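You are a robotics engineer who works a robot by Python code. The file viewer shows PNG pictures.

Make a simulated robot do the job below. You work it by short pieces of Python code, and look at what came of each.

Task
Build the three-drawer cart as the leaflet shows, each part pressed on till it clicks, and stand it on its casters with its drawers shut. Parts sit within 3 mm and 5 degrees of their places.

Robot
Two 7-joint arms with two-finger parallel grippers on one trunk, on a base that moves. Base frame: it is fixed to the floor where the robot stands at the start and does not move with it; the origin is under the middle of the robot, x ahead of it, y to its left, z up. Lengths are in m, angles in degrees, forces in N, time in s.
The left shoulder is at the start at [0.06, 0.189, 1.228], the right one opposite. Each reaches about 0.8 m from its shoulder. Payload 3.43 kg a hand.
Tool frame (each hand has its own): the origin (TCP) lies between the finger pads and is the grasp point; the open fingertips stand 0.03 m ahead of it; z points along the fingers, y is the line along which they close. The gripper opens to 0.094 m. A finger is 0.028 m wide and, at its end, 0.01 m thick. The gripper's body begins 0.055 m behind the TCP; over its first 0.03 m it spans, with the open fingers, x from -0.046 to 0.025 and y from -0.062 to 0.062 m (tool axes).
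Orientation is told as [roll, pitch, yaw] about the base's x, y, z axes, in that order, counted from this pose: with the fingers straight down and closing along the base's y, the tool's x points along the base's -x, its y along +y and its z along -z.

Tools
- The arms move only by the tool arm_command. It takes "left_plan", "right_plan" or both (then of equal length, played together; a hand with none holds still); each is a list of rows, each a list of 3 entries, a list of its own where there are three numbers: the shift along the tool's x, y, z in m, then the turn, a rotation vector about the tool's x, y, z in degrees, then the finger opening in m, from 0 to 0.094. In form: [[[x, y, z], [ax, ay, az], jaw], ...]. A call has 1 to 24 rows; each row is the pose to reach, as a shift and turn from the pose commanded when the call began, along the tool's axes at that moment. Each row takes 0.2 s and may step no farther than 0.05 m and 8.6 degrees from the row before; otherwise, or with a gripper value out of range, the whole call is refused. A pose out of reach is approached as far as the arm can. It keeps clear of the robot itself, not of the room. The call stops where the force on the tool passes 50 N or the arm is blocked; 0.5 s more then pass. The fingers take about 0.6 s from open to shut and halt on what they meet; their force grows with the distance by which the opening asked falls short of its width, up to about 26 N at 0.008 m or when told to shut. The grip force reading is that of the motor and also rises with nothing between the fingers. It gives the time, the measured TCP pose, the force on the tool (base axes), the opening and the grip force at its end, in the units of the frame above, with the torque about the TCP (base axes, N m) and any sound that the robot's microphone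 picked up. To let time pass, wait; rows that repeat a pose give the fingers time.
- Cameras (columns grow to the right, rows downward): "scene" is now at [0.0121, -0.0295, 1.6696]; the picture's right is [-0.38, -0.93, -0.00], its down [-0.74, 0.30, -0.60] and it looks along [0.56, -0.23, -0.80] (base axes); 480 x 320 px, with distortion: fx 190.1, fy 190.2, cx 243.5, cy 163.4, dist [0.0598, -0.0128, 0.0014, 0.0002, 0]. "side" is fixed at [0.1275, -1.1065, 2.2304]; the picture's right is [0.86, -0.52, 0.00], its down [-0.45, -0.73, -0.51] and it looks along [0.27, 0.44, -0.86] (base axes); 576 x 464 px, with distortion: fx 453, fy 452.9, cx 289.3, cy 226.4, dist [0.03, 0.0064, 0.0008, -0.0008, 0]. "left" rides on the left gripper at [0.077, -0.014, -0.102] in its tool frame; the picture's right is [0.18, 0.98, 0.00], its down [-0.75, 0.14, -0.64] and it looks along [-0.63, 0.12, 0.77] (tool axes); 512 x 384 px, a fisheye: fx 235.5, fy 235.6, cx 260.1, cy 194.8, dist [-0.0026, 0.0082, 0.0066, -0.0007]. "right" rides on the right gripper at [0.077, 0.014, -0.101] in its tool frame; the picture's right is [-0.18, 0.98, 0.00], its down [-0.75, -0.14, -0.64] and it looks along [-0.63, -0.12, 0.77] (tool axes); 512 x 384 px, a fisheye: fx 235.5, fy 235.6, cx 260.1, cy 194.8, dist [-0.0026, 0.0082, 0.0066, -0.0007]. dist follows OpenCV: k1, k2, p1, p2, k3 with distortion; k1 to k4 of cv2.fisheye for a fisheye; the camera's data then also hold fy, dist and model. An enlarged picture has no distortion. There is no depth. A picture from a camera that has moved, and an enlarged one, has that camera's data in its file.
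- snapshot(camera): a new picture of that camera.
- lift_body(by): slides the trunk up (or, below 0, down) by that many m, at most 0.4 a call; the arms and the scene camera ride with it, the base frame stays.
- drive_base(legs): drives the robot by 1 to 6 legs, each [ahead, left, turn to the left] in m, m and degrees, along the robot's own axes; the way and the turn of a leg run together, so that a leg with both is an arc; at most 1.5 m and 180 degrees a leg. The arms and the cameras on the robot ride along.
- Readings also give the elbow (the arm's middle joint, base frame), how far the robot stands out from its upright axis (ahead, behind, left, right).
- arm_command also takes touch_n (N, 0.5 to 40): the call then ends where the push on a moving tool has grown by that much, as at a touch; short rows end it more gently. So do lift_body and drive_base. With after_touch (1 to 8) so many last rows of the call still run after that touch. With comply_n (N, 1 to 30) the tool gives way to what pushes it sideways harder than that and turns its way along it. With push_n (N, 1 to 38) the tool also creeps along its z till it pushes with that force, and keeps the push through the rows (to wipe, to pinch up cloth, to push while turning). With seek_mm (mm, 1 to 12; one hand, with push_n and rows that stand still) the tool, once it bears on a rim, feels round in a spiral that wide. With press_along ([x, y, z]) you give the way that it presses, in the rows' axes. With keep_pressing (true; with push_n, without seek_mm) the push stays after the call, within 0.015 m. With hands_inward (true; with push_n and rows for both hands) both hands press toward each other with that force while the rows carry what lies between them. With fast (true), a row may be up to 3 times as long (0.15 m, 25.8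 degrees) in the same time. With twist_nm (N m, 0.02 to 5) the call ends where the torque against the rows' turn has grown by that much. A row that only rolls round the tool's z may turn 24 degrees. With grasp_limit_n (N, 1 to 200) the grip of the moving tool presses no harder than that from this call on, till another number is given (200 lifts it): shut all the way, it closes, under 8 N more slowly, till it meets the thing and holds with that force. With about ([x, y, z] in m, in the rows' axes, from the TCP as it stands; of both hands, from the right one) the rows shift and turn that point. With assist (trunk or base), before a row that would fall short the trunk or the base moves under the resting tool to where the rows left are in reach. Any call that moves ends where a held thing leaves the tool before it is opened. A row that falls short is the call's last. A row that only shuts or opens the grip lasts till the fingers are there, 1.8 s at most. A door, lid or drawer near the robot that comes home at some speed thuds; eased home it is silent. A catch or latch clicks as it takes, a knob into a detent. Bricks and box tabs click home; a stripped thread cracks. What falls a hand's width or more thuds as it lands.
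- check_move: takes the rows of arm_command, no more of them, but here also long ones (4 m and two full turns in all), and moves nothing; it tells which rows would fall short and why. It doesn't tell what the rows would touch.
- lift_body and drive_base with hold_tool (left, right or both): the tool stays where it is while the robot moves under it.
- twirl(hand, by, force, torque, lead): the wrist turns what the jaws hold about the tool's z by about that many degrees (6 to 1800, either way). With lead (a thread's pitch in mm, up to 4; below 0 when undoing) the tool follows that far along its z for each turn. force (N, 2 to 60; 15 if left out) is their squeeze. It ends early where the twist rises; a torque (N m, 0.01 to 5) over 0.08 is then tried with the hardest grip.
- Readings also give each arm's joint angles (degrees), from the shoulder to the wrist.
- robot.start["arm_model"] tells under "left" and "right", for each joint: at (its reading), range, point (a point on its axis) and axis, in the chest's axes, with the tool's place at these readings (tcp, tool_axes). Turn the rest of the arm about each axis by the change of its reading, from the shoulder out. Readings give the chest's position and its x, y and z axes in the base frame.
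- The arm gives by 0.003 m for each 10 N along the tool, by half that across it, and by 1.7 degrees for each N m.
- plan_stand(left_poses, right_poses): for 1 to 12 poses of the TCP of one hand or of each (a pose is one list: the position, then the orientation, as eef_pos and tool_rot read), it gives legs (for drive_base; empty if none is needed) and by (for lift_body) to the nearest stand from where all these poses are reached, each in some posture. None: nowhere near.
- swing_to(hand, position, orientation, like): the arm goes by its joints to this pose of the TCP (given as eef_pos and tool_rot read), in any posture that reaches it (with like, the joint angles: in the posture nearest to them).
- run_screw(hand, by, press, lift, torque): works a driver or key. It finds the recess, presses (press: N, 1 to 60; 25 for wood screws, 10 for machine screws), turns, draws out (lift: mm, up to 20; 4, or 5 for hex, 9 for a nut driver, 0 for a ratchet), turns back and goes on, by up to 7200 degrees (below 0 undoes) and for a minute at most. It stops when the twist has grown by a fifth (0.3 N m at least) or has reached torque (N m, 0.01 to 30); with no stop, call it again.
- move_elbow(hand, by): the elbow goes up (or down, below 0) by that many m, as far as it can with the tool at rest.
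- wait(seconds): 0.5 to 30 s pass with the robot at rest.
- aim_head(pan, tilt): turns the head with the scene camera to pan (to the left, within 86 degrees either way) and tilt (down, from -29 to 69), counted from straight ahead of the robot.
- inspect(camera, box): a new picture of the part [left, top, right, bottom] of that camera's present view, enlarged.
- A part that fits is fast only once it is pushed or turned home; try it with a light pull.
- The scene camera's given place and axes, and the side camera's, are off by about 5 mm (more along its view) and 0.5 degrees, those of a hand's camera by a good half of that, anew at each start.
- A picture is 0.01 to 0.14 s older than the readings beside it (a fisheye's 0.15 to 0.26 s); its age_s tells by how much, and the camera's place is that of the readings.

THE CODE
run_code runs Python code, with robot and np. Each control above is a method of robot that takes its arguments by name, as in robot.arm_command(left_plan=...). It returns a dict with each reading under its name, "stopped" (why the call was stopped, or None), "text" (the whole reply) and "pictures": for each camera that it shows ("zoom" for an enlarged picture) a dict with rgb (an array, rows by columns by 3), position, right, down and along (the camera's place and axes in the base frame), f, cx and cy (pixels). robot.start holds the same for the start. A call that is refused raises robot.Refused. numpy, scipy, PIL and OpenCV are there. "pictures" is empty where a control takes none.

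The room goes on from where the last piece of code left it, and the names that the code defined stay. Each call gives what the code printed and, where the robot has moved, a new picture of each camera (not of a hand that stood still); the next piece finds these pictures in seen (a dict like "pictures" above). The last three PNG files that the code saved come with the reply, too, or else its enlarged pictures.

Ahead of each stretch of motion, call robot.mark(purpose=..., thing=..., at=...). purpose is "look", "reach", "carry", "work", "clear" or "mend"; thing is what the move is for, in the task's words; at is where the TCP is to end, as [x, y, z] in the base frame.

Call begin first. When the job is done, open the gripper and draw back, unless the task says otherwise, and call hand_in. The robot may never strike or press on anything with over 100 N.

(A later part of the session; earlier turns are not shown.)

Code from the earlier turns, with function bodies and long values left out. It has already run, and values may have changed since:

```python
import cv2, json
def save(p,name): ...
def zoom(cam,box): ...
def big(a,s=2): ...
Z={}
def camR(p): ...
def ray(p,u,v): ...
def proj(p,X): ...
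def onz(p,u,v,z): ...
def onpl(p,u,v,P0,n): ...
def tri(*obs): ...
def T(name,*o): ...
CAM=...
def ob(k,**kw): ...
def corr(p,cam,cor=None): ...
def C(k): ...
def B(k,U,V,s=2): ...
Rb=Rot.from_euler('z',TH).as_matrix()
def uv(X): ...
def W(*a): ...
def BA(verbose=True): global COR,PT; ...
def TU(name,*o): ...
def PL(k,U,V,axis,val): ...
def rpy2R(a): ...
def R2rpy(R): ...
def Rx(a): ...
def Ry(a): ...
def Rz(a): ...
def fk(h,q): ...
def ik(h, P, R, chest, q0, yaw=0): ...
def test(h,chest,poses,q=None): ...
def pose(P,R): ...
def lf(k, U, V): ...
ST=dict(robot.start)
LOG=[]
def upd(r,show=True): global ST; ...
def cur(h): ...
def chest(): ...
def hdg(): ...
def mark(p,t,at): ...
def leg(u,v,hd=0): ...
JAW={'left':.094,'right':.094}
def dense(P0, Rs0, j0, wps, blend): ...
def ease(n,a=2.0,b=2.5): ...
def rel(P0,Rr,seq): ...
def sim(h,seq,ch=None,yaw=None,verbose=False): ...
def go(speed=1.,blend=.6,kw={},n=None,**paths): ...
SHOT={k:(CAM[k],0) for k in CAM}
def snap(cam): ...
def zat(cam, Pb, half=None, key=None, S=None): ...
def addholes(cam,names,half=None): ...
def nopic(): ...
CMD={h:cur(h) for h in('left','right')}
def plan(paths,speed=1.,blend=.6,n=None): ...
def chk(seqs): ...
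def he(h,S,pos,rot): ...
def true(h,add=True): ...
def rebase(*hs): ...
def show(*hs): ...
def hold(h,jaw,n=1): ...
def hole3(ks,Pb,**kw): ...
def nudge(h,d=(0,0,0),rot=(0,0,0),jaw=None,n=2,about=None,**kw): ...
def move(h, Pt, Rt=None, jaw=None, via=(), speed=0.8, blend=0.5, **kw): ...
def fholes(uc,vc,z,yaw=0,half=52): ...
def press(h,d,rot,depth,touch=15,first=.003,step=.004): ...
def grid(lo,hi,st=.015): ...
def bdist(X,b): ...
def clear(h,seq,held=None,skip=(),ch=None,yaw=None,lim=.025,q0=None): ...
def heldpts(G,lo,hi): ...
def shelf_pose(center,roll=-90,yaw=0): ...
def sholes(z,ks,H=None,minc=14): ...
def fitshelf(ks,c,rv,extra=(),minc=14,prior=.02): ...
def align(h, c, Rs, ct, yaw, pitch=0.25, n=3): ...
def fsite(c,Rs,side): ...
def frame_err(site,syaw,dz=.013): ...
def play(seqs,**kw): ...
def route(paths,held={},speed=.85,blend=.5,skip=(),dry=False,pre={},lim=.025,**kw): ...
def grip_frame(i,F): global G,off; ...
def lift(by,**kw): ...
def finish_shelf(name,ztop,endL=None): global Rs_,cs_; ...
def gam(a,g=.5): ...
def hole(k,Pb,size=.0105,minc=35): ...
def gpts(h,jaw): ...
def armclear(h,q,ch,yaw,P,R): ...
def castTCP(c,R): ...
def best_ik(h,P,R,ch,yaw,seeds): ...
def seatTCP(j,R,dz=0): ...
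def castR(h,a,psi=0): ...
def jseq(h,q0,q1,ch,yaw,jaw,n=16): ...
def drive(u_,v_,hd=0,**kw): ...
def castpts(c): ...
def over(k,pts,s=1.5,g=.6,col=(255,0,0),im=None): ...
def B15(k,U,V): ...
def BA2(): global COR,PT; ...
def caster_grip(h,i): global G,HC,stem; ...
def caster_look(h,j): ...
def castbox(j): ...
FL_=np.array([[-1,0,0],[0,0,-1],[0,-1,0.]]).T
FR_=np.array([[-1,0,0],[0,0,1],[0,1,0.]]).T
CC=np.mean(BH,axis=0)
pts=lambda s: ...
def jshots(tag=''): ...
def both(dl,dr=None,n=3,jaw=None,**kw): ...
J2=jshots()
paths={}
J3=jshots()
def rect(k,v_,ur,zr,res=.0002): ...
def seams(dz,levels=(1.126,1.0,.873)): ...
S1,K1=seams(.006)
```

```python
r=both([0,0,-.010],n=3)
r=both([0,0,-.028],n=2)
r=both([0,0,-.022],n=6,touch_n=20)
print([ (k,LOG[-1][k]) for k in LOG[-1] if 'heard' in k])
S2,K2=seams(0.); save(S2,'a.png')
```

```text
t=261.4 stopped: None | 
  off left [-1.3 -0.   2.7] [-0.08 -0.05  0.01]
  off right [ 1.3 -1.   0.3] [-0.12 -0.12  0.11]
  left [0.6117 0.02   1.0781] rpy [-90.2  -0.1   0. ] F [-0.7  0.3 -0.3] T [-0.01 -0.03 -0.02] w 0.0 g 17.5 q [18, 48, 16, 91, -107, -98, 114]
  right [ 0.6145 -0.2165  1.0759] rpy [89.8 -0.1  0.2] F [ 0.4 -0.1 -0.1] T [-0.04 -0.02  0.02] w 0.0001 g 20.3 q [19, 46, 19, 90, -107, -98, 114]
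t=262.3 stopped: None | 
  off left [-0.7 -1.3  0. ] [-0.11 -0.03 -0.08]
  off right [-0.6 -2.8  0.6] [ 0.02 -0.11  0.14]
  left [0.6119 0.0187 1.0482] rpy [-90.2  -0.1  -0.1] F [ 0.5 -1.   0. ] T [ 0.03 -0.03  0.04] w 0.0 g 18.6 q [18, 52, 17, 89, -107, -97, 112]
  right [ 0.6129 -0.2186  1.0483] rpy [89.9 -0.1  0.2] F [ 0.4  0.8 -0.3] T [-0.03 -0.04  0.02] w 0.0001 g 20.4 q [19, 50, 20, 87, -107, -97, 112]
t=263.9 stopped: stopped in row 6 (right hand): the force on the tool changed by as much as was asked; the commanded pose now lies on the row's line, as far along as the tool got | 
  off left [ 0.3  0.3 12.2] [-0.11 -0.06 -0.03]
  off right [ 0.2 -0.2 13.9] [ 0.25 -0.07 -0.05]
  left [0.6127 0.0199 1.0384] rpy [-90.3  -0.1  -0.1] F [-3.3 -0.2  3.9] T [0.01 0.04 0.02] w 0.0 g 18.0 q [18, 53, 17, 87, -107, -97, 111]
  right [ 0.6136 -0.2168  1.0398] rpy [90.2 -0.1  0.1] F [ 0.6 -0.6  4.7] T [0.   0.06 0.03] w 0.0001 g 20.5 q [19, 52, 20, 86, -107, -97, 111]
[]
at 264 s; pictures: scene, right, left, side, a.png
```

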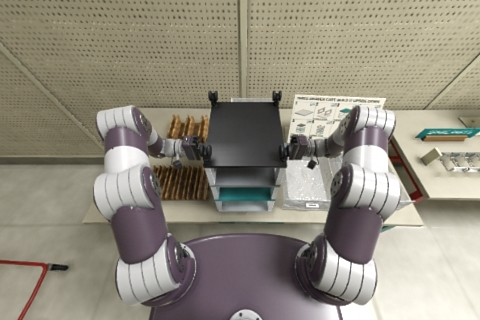

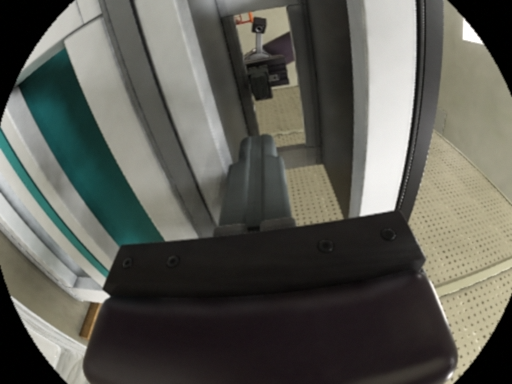

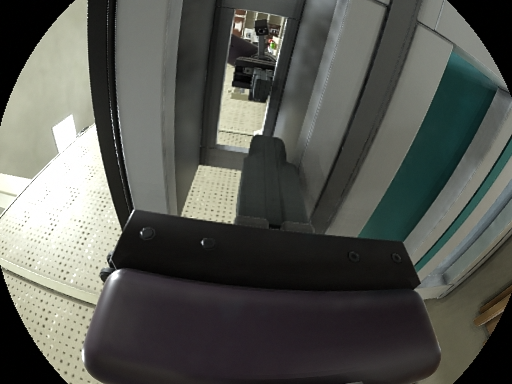

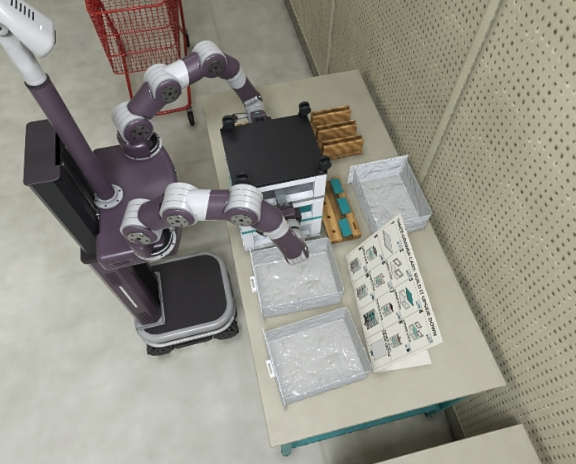

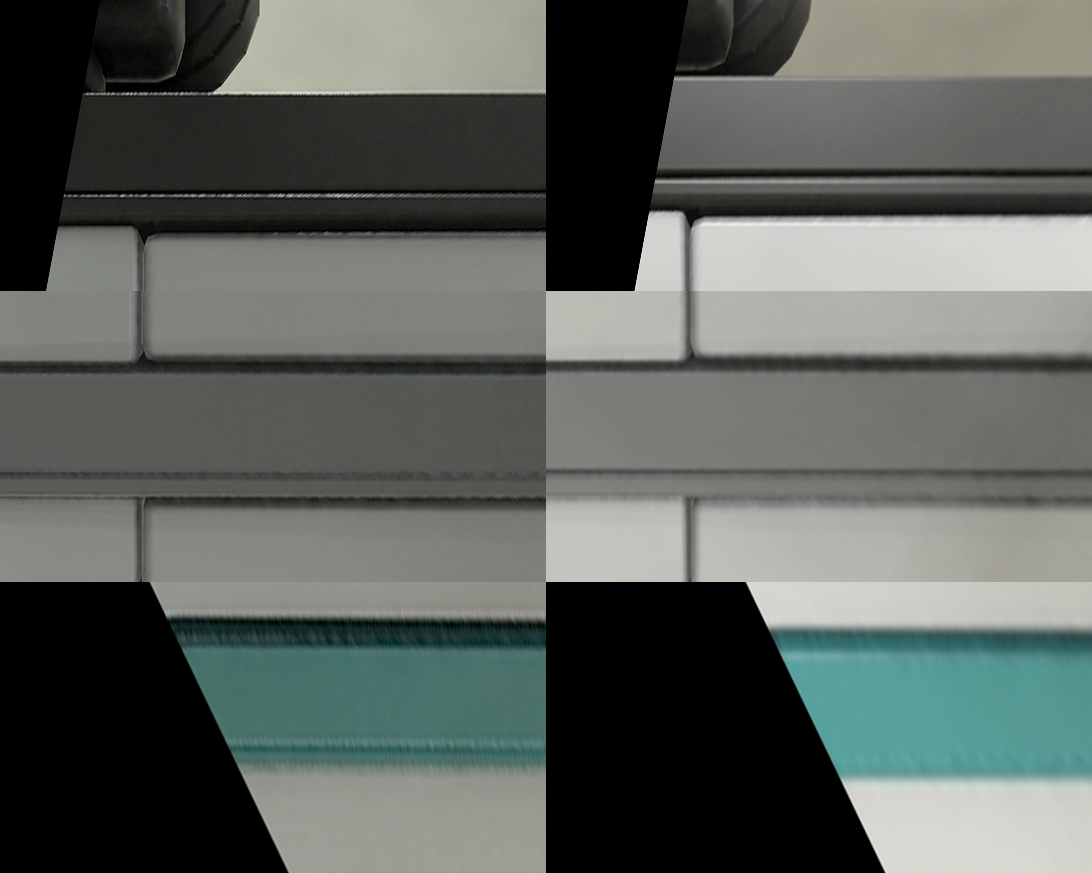

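```python
HS2=(('left',FL_,1),('right',FR_,-1))
mark('mend','side frame',[CC[0],CC[1]+.118,.913])
route({h:[(CMD[h][0]+[0,0,.012],R),([CC[0],CC[1]+s*.172,1.05],R),([CC[0],CC[1]+s*.176,.935],R),([CC[0],CC[1]+s*.119,.93],R),([CC[0],CC[1]+s*.118,.923],R)] for h,R,s in HS2},speed=.6,blend=.2,skip=['cart'])
r=both([0,0,-.022],n=6,touch_n=16)
```

```text
clear left 11 rows; ik 0.0 end q [  18.   73.   17.   72. -108.  -96.  107.] min|q6| 96.0 max dq 5.0 {}
 clear right 11 rows; ik 0.0 end q [  19.   72.   19.   71. -108.  -95.  107.] min|q6| 95.0 max dq 5.0 {('body', 'd1'): (0.02, 10)}
 check: every row is in reach
t=266.5 stopped: None | 
  off left [ 0.5  0.  -0.3] [0.36 0.08 0.04]
  off right [ 0.9  0.3 -0.7] [ 0.02 -0.03 -0.04]
  left [0.6141 0.0204 0.9227] rpy [-89.6   0.1   0. ] F [-0.3 -0.1 -0.5] T [ 0.02 -0.02  0.01] w 0.0 g 17.9 q [18, 73, 18, 72, -108, -95, 106]
  right [ 0.6145 -0.2154  0.9223] rpy [90. -0. -0.] F [-0.4  0.4  0. ] T [ 0.   -0.01  0.03] w 0.0001 g 20.4 q [19, 72, 20, 71, -108, -95, 106]
t=268.0 stopped: stopped in row 5 (right hand): the force on the tool changed by as much as was asked; the commanded pose now lies on the row's line, as far along as the tool got | 
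   heard snap, snap
  off left [ 0.8 -0.6 10.6] [0.25 0.05 0.05]
  off right [ 0.7 -0.3 12.7] [-0.01 -0.02 -0.  ]
  left [0.6145 0.0198 0.9116] rpy [-89.6   0.1   0.1] F [-0.9  0.3  4.3] T [ 0.06 -0.    0.02] w 0.0 g 18.3 q [18, 75, 17, 70, -108, -95, 107]
  right [ 0.6146 -0.2158  0.9135] rpy [90. -0. -0.] F [-1.  -2.1  5.4] T [-0.06  0.   -0.03] w 0.0001 g 20.6 q [19, 74, 20, 70, -107, -95, 106]
at 268 s; pictures: scene, right, left, side
```

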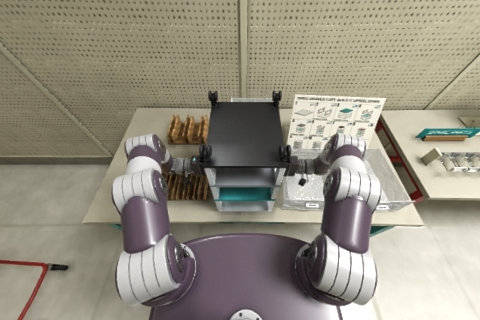

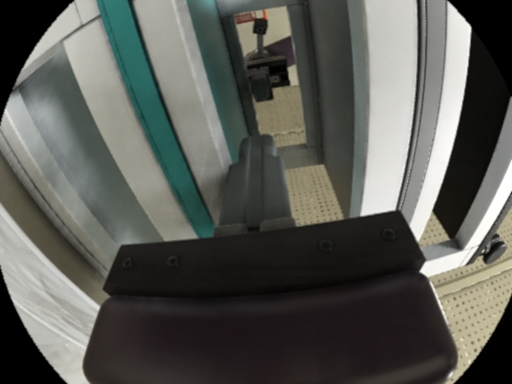

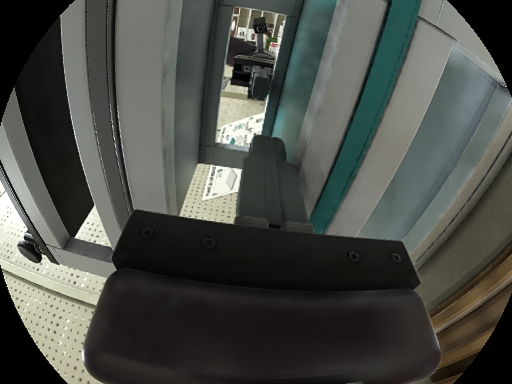

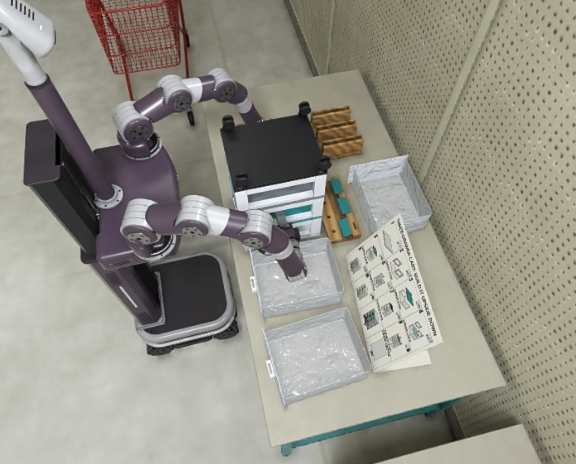

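```python
mark('reach','cart',[CC[0],CC[1]+.114,.996])
ZG={'left':.995,'right':.996}
route({h:[(CMD[h][0]+[0,0,.014],R,0.),([CC[0],CC[1]+s*.172,.93],R,0.),([CC[0],CC[1]+s*.185,.96],R,.045),([CC[0],CC[1]+s*.178,ZG[h]],R,.088)] for h,R,s in HS2},speed=.5,blend=.2,skip=['cart'])
r=route({h:[([CC[0]+s*.0005,CC[1]+s*.114,ZG[h]],R,.078)] for h,R,s in HS2},speed=.4,skip=['cart'],touch_n=8); assert not r['stopped']
r=play({h:hold(h,0.) for h,R,s in HS2},grasp_limit_n=6); show()
```

```text
clear left 8 rows; ik 0.0 end q [  26.   64.   15.   76. -114. -100.  112.] min|q6| 95.0 max dq 3.0 {}
 clear right 8 rows; ik 0.0 end q [  26.   62.   18.   76. -114. -100.  112.] min|q6| 95.0 max dq 3.0 {('body', 'd1'): (0.02, 0)}
 check: every row is in reach
t=270.1 stopped: None | 
  off left [-1.  -0.1 -0.2] [-0.21  0.08  0.16]
  off right [-1.2  1.4 -1.1] [-0.38  0.36 -0.14]
  left [0.6126 0.0803 0.9948] rpy [-90.2   0.1   0.2] F [ 0.8  0.  -0.3] T [ 0.03 -0.   -0.01] w 0.0876 g 0.0 q [26, 63, 16, 77, -114, -100, 112]
  right [ 0.6124 -0.2742  0.9949] rpy [89.6  0.4 -0.1] F [ 0.2 -0.4  0. ] T [ 0.03 -0.   -0.01] w 0.087 g 0.1 q [26, 61, 19, 77, -114, -100, 111]
 clear left 5 rows; ik 0.0 end q [  18.   60.   19.   82. -107.  -96.  109.] min|q6| 96.0 max dq 2.0 {}
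 clear right 5 rows; ik 0.0 end q [  18.   58.   21.   81. -107.  -96.  108.] min|q6| 96.0 max dq 2.0 {}
 check: every row is in reach
t=273.3 stopped: None | 
  off left [-2.4  3.9 -3.3] [-0.24 -0.13  0.14]
  off right [-0.2  1.1 -0.6] [ 0.02 -0.02  0.14]
  left [0.6116 0.0202 0.9917] rpy [-90.2  -0.1   0.1] F [-0.2 -0.3  0.1] T [-0.02  0.02 -0.02] w 0.0786 g 0.1 q [18, 60, 19, 82, -108, -96, 108]
  right [ 0.6129 -0.2105  0.9954] rpy [90.  -0.   0.1] F [ 0.4 -0.1  0. ] T [-0.01 -0.    0.  ] w 0.0782 g 0.0 q [18, 58, 21, 81, -107, -96, 108]
t=278.5 stopped: None | 
  off left [0.2 1.9 0.5] [0.01 0.04 0.08]
  off right [-0.  -0.9  0.1] [0.14 0.05 0.02]
  left [0.6135 0.0194 0.9945] rpy [-90.1   0.    0.1] F [0.4 0.  6.5] T [ 0.09 -0.    0.03] w 0.0624 g 5.9 q [18, 60, 19, 82, -108, -96, 108]
  right [ 0.613  -0.2122  0.996 ] rpy [90.1  0.   0.1] F [0.  0.3 3.8] T [-0.   -0.03 -0.01] w 0.0626 g 4.7 q [18, 58, 21, 81, -107, -96, 108]
at 279 s; pictures: scene, right, left, side
```

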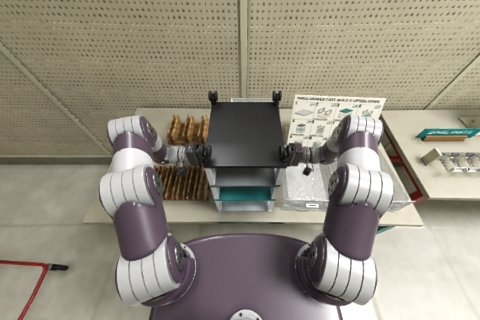

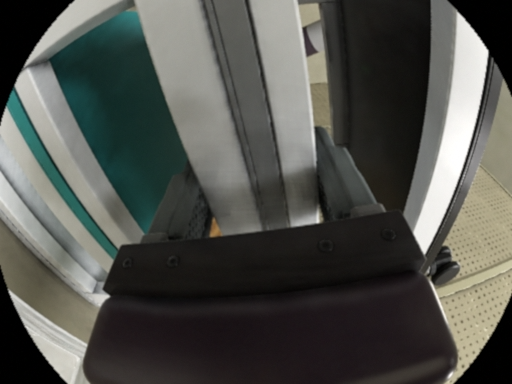

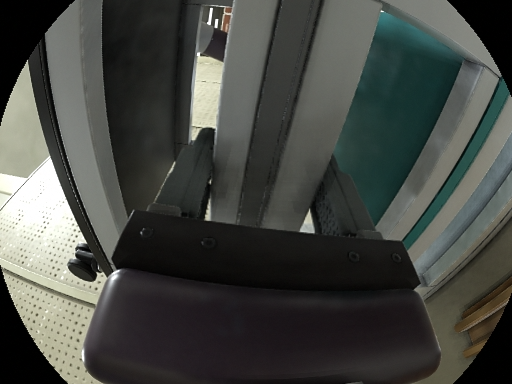

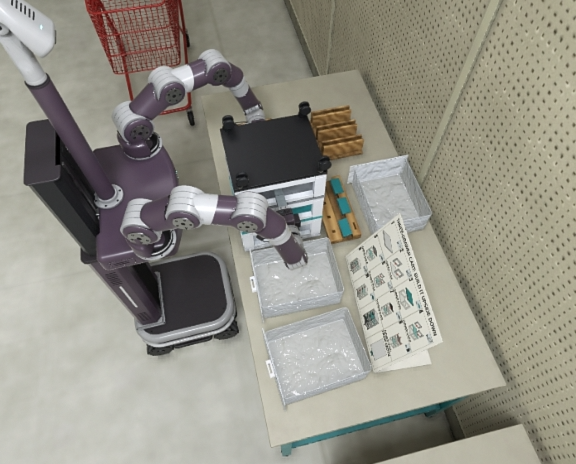

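```python
F0={h:(CMD[h][0].copy(),CMD[h][1].copy()) for h in CMD}; print(F0['left'][0],F0['right'][0])
def flipseq(keys):   # keys: (du, dz, angle)
    return {h:[(F0[h][0]+[du,0,dz],Ry(-a)@F0[h][1],0.) for du,dz,a in keys] for h in F0}
def playx(sq,**kw):
    r=upd(robot.arm_command(**{h+'_plan':rel(*CMD[h],s) for h,s in sq.items()},**kw))
    for h,s in sq.items():
        JAW[h]=s[-1][2]; CMD[h]=true(h) if r['stopped'] else s[-1][:2]
    show(*sq); return r
keys=[(0,.002,0),(0,.006,0),(0,.014,0),(0,.028,1),(0,.045,4),(0,.06,9),(0,.07,15),(0,.074,22),(0,.075,29),(0,.075,35),(0,.075,39),(0,.075,40)]
sq=flipseq(keys); chk(sq)
mark('carry','cart',[CC[0],CC[1]+.114,.925])
r=playx(sq,grasp_limit_n=11)
```

```text
[0.6134 0.0181 0.9942] [ 0.613  -0.2116  0.9959]
 check: every row is in reach
t=283.8 stopped: None | 
   heard pop
  left [0.6134 0.0178 1.0678] rpy [-90.2 -39.7   0.3] F [-1.2 -0.3 -8. ] T [-0.11  0.27 -0.03] w 0.0622 g 10.0 q [18, 46, 22, 87, -107, -98, 74]
  right [ 0.612  -0.2112  1.0671] rpy [ 89.9 -39.6  -0.2] F [ 0.1 -0.6 -8.9] T [-0.    0.14 -0.01] w 0.0623 g 10.1 q [18, 44, 24, 87, -106, -97, 74]
at 284 s; pictures: scene, right, left, side
```

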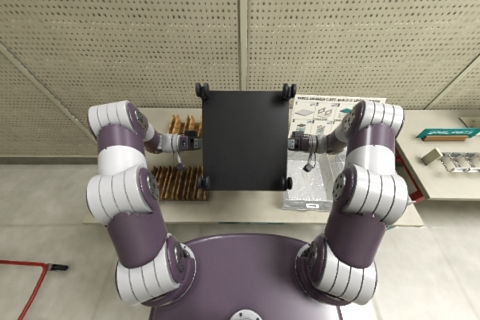

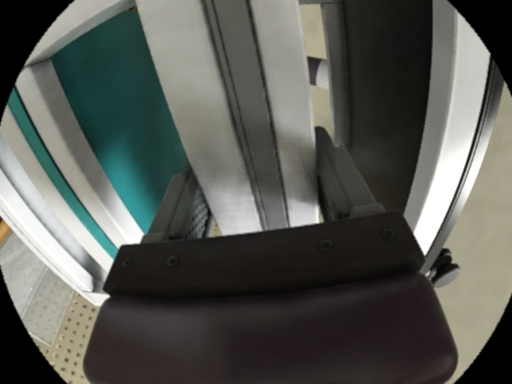

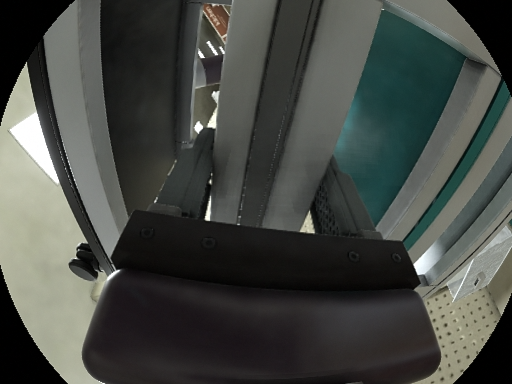

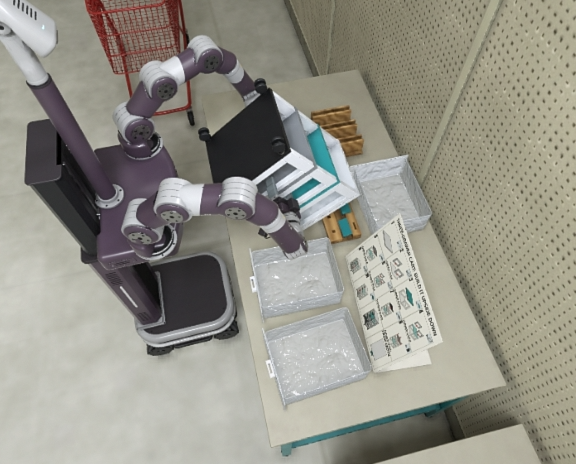

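```python
k=zat('side',[.62,.23,.77],half=50); kr=k; save(big(Z[k]['rgb']),'a.png')
k2=zat('scene',[.62,.23,.77],half=48); save(big(Z[k2]['rgb']),'b.png')
```

```text
at 287 s; pictures: a.png, b.png
```

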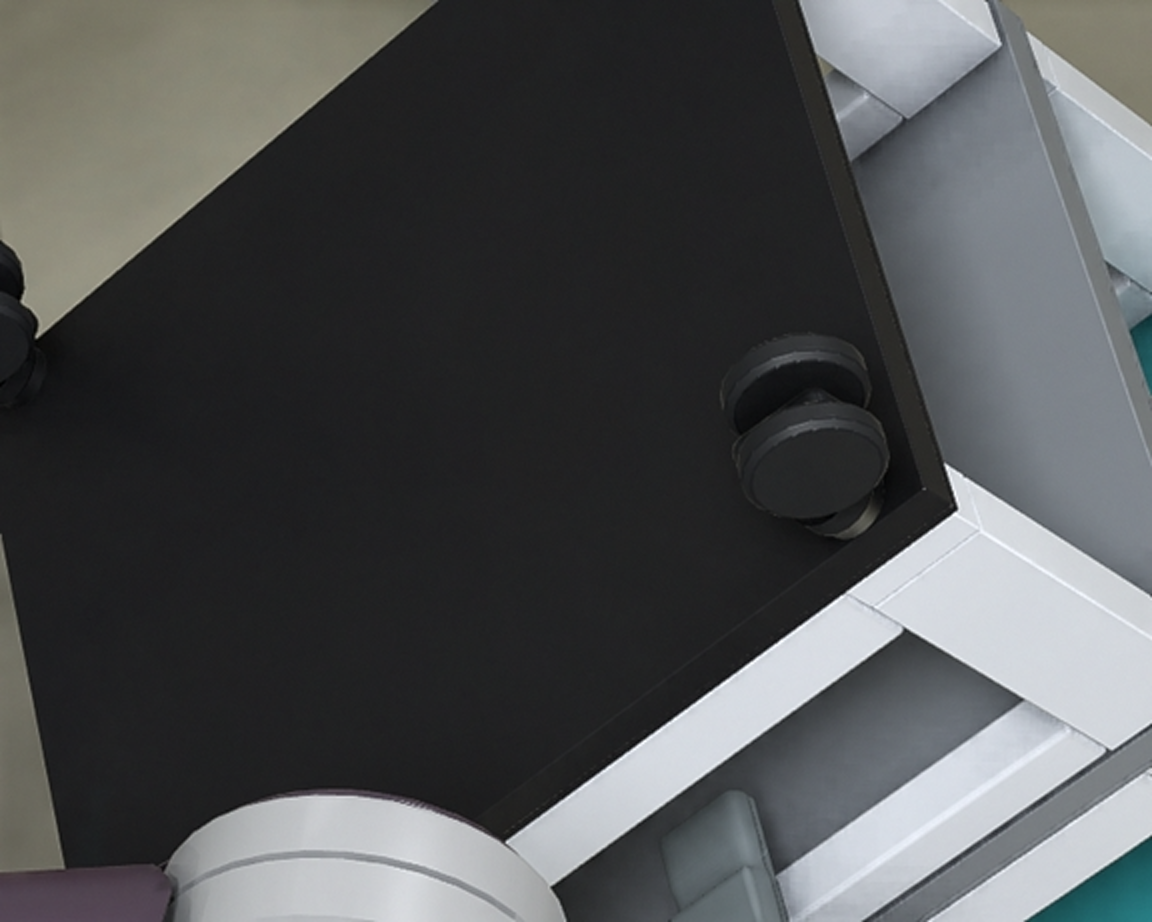

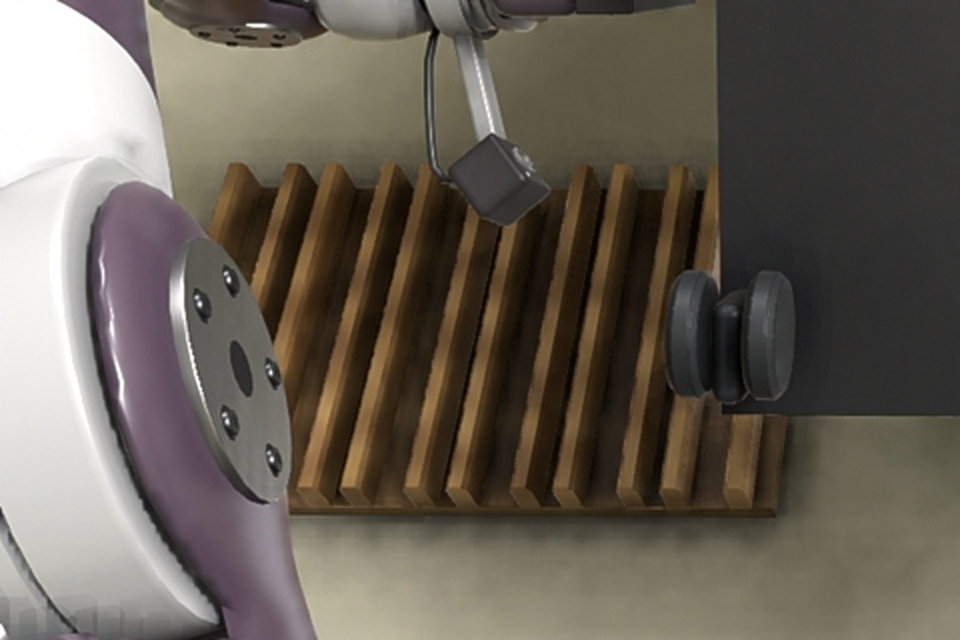

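```python
S=snap('scene'); S2=snap('side')
save(big(gam(S['rgb'],.7),2),'a.png'); save(big(gam(S2['rgb'],.8),2),'b.png')
k=zat('side',[0.62,0.2,0.78],half=60); save(big(gam(Z[k]['rgb'],.7),2),'c.png'); print(k)
show(); print(chest())
```

```text
z188
  left [0.6134 0.0178 1.0676] rpy [-90.1 -39.7   0.2] F [-1.2 -0.3 -8. ] T [-0.11  0.27 -0.03] w 0.0622 g 10.0 q [18, 46, 22, 87, -107, -98, 74]
  right [ 0.612  -0.2112  1.067 ] rpy [ 89.9 -39.6  -0.2] F [ 0.1 -0.6 -8.9] T [-0.    0.14 -0.01] w 0.0623 g 10.1 q [18, 44, 24, 87, -106, -97, 74]
[ 0.1557 -0.1     1.1596]
at 291 s; pictures: a.png, b.png, c.png
```

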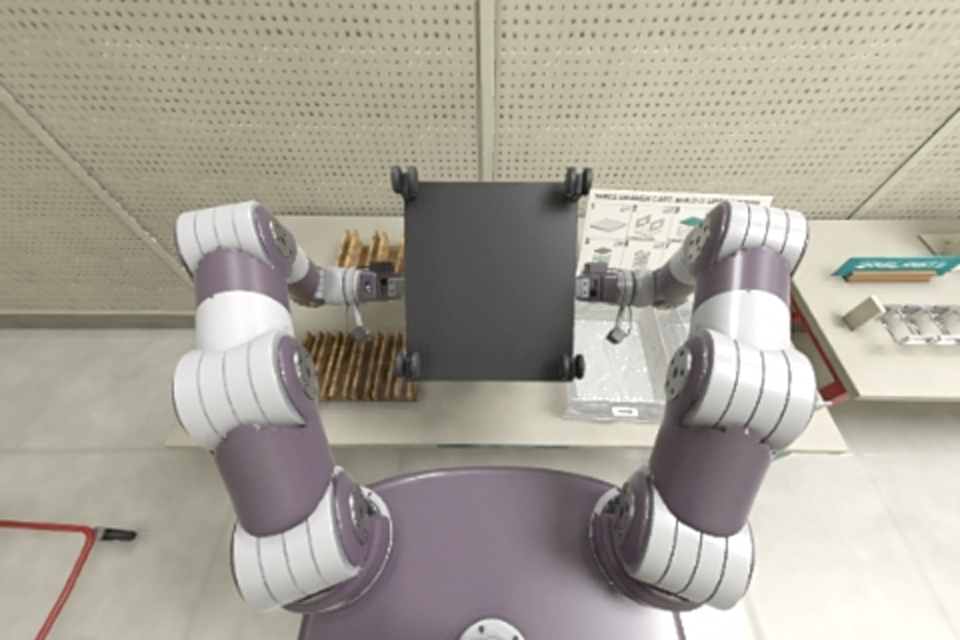

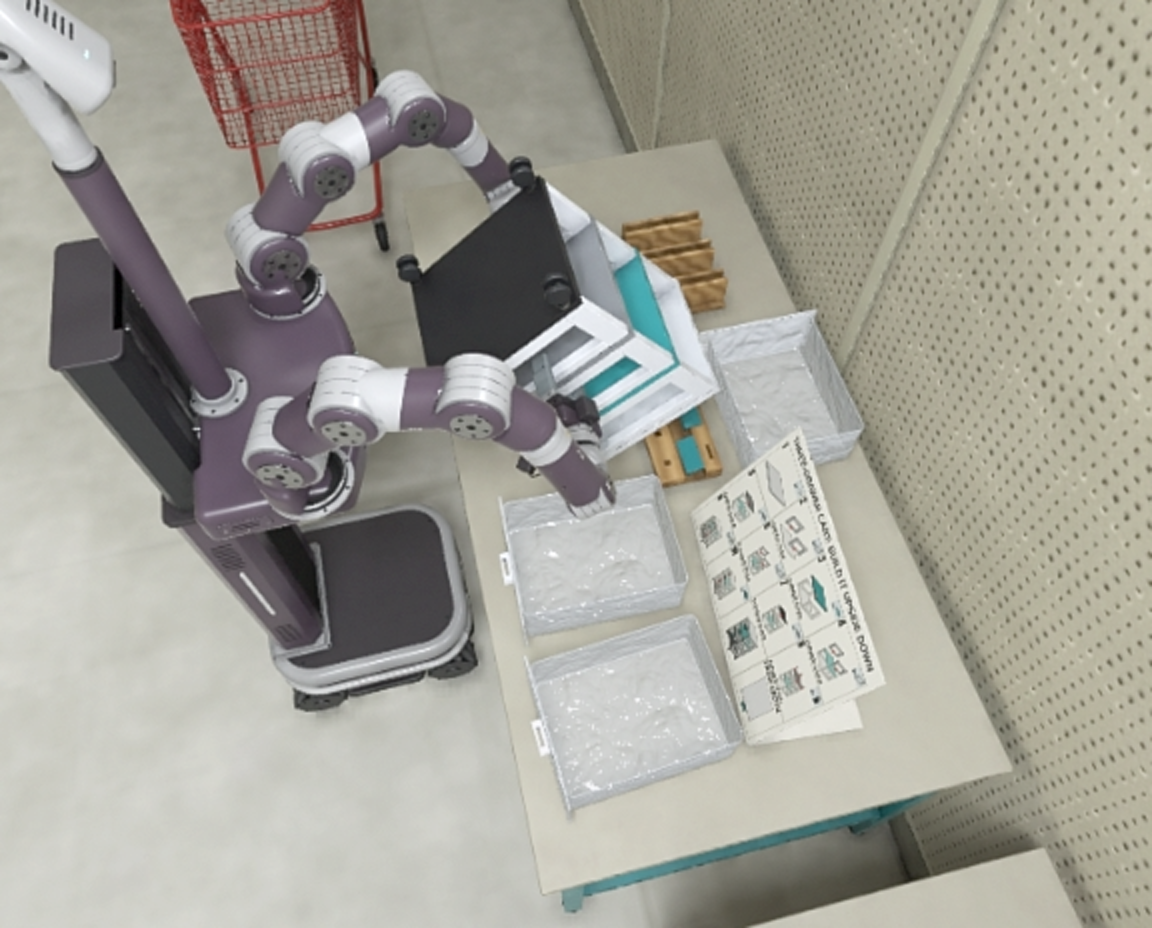

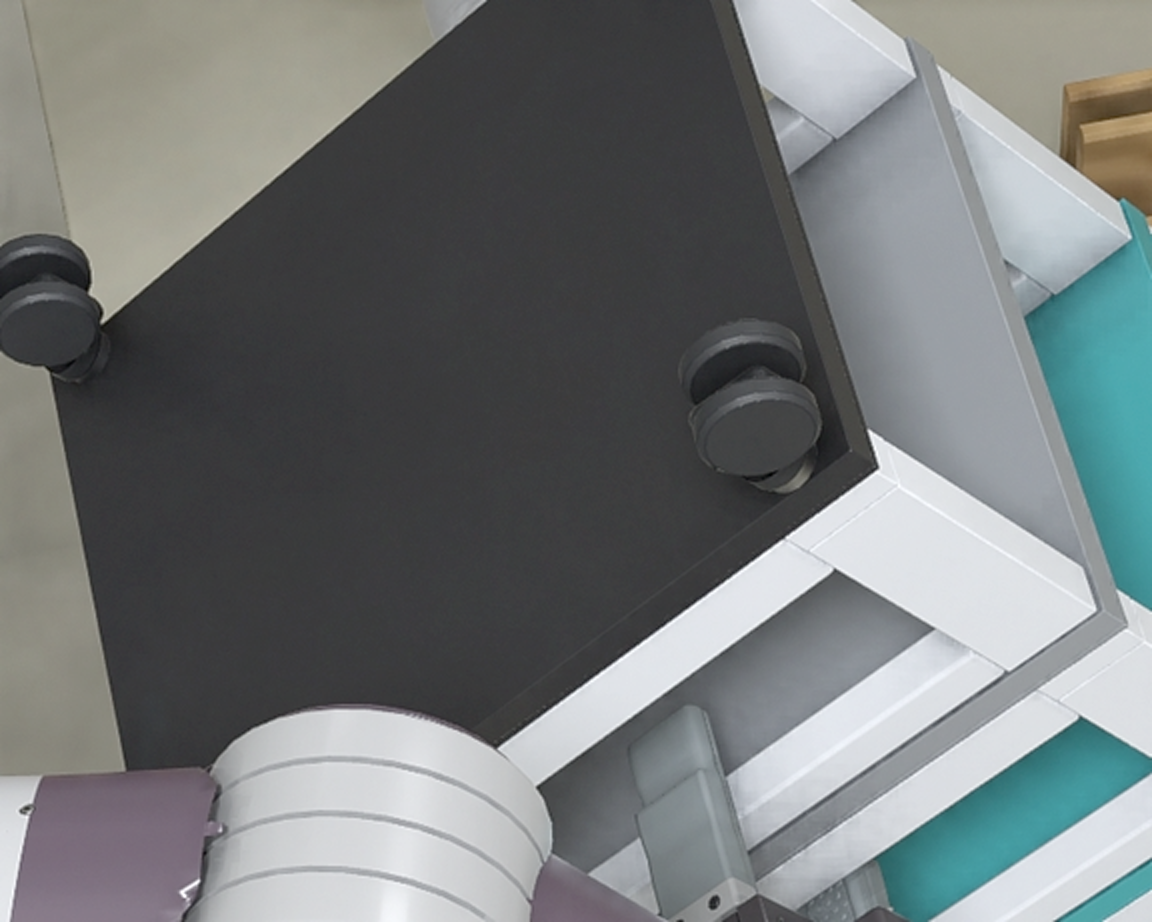

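```python
print(k2, SHOT[k2], SHOT['fr'], SHOT['top'])
L=snap('left'); save(big(gam(L['rgb'],.7),2),'a.png')
save(big(gam(Z[k2]['rgb'],.7),2),'b.png')
save(big(gam(Z['fr']['rgb'],.7),2),'c.png')
```

```text
z187 ('scene', 283.8) ('side', 0) ('side', 0)
at 293 s; pictures: a.png, b.png, c.png
```

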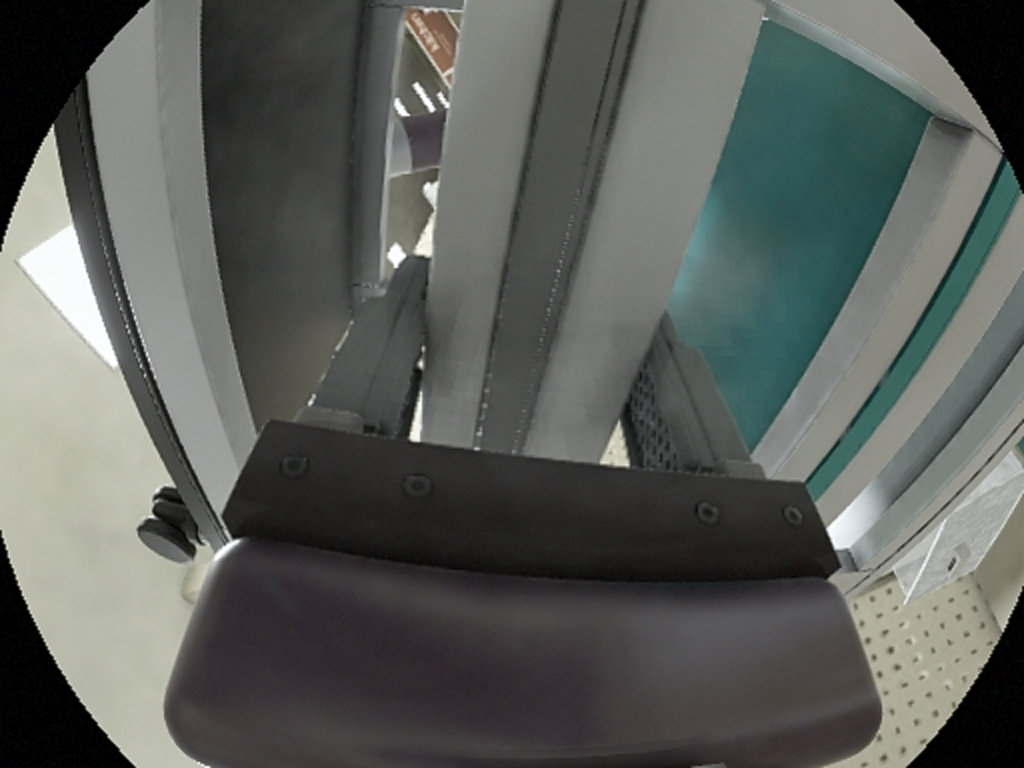

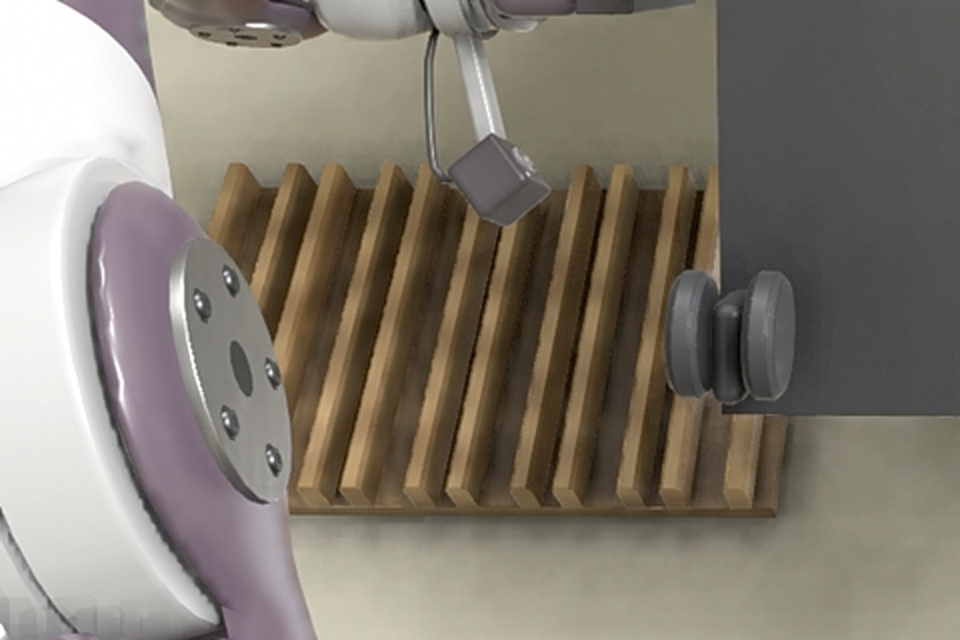

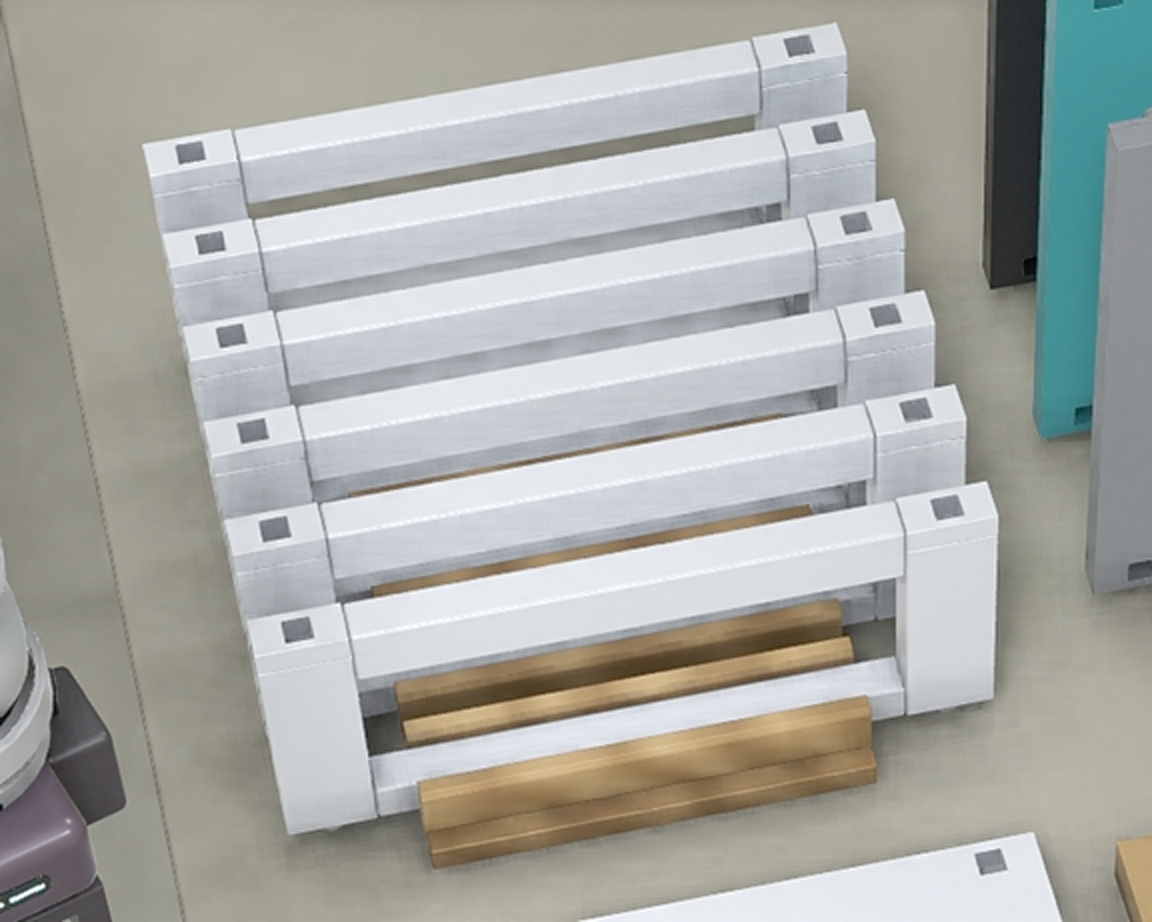

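```python
def crop(k,U,V,h=40,s=10,g=.7):
    # U,V in 2x px
    im=gam(Z[k]['rgb'],g); x0=int(U/2-h/2); y0=int(V/2-h/2)
    c=cv2.resize(im[y0:y0+h,x0:x0+h],None,fx=s,fy=s,interpolation=cv2.INTER_CUBIC)
    return c,(x0,y0)
a,oa=crop('fr',425,825,60,8); b,ob=crop('fr',868,740,60,8); c,oc=crop(k2,755,490,60,8)
save(np.hstack([a,b,c]),'a.png'); print(oa,ob,oc)
print(PL('fr',432,868,2,.741),PL('fr',876,781,2,.741))
print(PL(k2,776,517,2,.741))
```

```text
(182, 382) (404, 340) (347, 215)
[0.5267 0.0762 0.741 ] [0.7066 0.0761 0.741 ]
[0.5273 0.0758 0.741 ]
at 293 s; pictures: a.png
```

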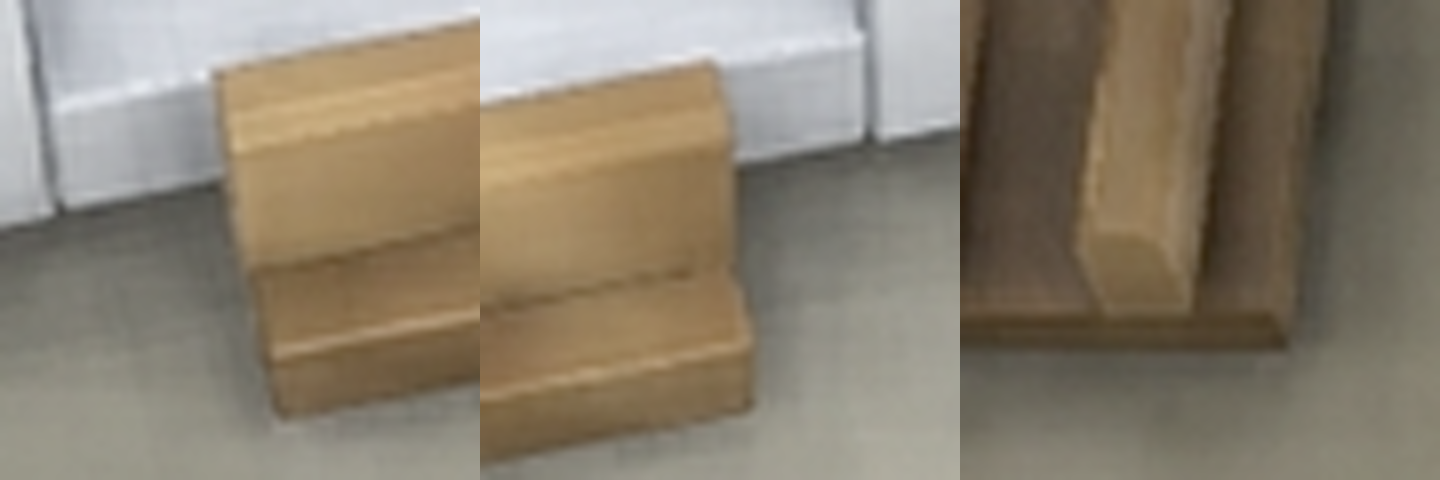

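```python
def c2(o,x,y,s=8): return ((o[0]+(x+.5)/s-.5)*2+.5,(o[1]+(y+.5)/s-.5)*2+.5)
for nm,p in [('top back',(215,75)),('top front',(226,112)),('chamfer',(232,150)),('foot',(248,272)),('base top',(270,358)),('base bot',(278,418))]:
    print('side',nm,PL('fr',*c2(oa,*p),0,.527))
for nm,p in [('top l',(130,232)),('top r',(190,232)),('foot',(232,313)),('base top',(318,315)),('base bot',(328,348))]:
    print('scene',nm,PL(k2,*c2(oc,*p),0,.527))
TU('top',B('fr',*c2(oa,226,112)),B(k2,*c2(oc,190,232)))
TU('top2',B('fr',*c2(oa,215,75)),B(k2,*c2(oc,132,232)))
print(PL(k2,237,165,0,.7066),PL(k2,680,167,0,.7066),PL(k2,226,165,0,.7066))
```

```text
side top back [0.527  0.092  0.7762]
side top front [0.527  0.0846 0.7798]
side chamfer [0.527  0.084  0.7746]
side foot [0.527  0.0862 0.7517]
side base top [0.527  0.0736 0.7542]
side base bot [0.527  0.0745 0.7431]
scene top l [0.527  0.0936 0.7764]
scene top r [0.527  0.0866 0.7764]
scene foot [0.527  0.0856 0.7526]
scene base top [0.527  0.0755 0.7521]
scene base bot [0.527  0.0758 0.7421]
top [0.527  0.0866 0.7769] [0.0002, 0.0002]
top2 [0.5274 0.0935 0.7747] [0.0004, 0.0004]
[0.7066 0.3697 0.7737] [0.7066 0.1398 0.7733] [0.7066 0.3754 0.7737]
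at 293 s; pictures: none, as the robot has not moved
```

```python
kk=zat('side',[0.2,0.9,0.4],half=110); save(big(gam(Z[kk]['rgb'],.8),2),'a.png'); print(kk)
S=snap('scene'); Z['sc']=S; CAM['sc']='scene'; SHOT['sc']=('scene',0)
S2=snap('side'); Z['sd']=S2; CAM['sd']='side'; SHOT['sd']=('side',0)
print(PL('sd',383,250,2,0.0), PL('sc',120,537,2,0.03))
TU('wheel',B('sd',381,236),B('sc',118,535))
TU('corner',B('sd',379,217),B('sc',92,533))
print({k:v for k,v in ST.items() if 'stand' in k or 'out' in k or 'elbow' in k})
```

```text
z189
[0.3219 1.1796 0.    ] [0.3288 1.1972 0.03  ]
wheel [0.329  1.1672 0.0768] [0.0016, 0.0016]
corner [0.3351 1.2502 0.0811] [0.0037, 0.0037]
{'left_elbow': [0.5004, 0.0292, 1.302], 'right_elbow': [0.3398, -0.4922, 1.2987], 'stands out': [0.513, 0.261, 0.359, 0.357], "left joints allow a turn about the tool's z of": [260.0, -100.0], "right joints allow a turn about the tool's z of": [100.0, -260.0]}
at 296 s; pictures: a.png
```

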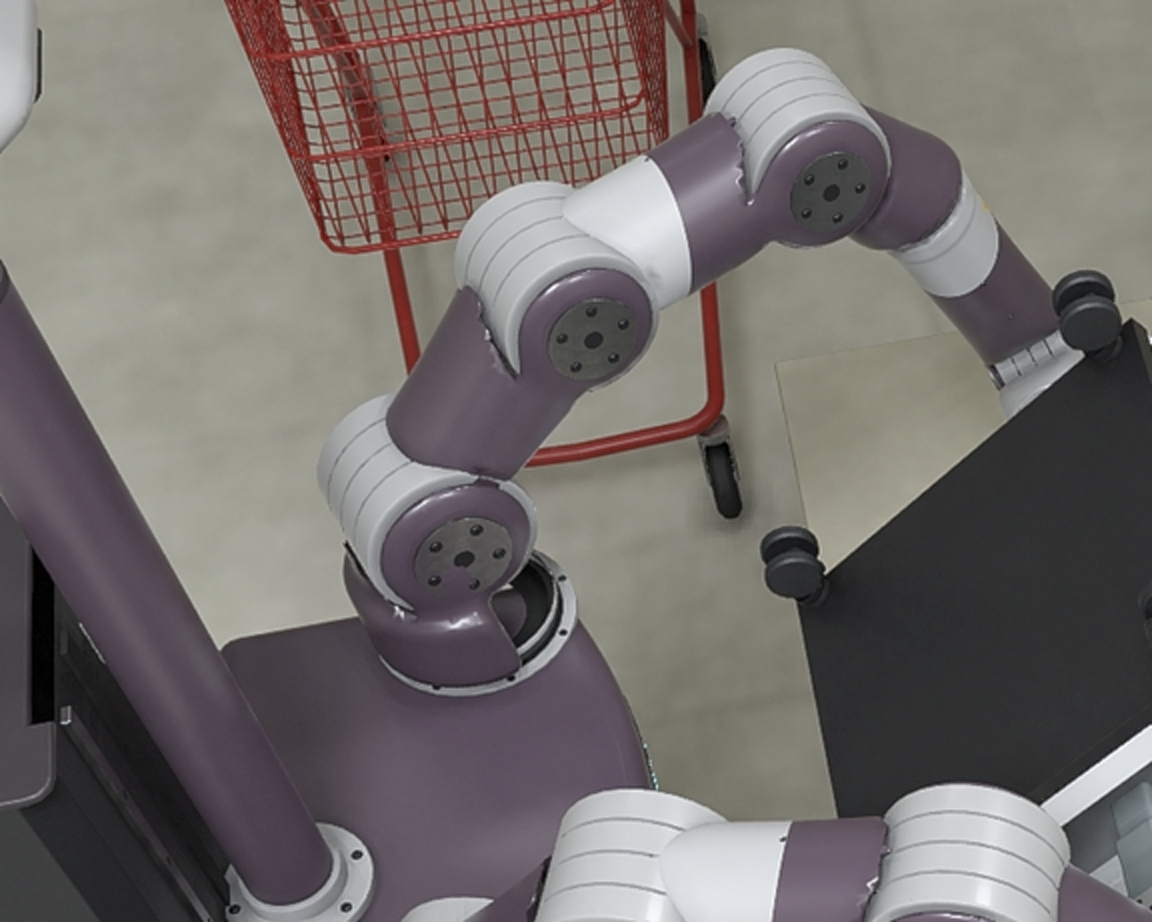

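```python
st=np.array([2,4]+[6.4]*20+[4,2.]); ang=40+np.cumsum(st)*140/st.sum()
keys=[(float(np.interp(a,[90,180],[0,.012])),float(np.interp(a,[40,115,150,180],[.075,.075,.035,-.012])),float(a)) for a in ang]
sq=flipseq(keys); t=chk(sq)
assert 'every row' in t
mark('carry','cart: turn it over onto its casters',sq['right'][-1][0])
r=playx(sq,grasp_limit_n=13); print(r['text'][-600:])
```

```text
check: every row is in reach
t=302.9 stopped: None | 
   heard pop
  left [0.6263 0.0178 0.9806] rpy [ 90.   -0.  179.8] F [ 1.2  0.1 -9.1] T [0.03 0.03 0.08] w 0.0622 g 12.5 q [18, 55, 37, 63, -106, -98, -66]
  right [ 0.6261 -0.2119  0.9817] rpy [-90.3   0.1 179.7] F [-0.7 -1.5 -7. ] T [ 0.16 -0.03  0.02] w 0.0623 g 12.5 q [18, 53, 40, 62, -106, -97, -66]
0.14, -0.08, 0.02]
right_width: 0.0623
right_grasp_force: 12.5
right_joint angles: [17.8, 52.9, 40.2, 62.2, -105.7, -97.4, -66.4]
right_elbow: [0.3483, -0.5012, 1.214]
left joints allow a turn about the tool's z of: [110.0, -240.0]
right joints allow a turn about the tool's z of: [240.0, -110.0]
trunk travel left (down, up): [-0.733, 0.257]
robot x, y, heading: [0.1127, -0.1394, -17.0]
stands out: [0.582, 0.261, 0.358, 0.357]
chest position: [0.1191, -0.142, 1.1596]
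chest axes: [[0.9567, -0.2911, -0.0038], [0.2911, 0.9567, 0.0001], [0.0037, -0.0012, 1.0]]
head pan, tilt: [0.0, 56.1]
heard: pop
at 303 s; pictures: scene, right, left, side
```

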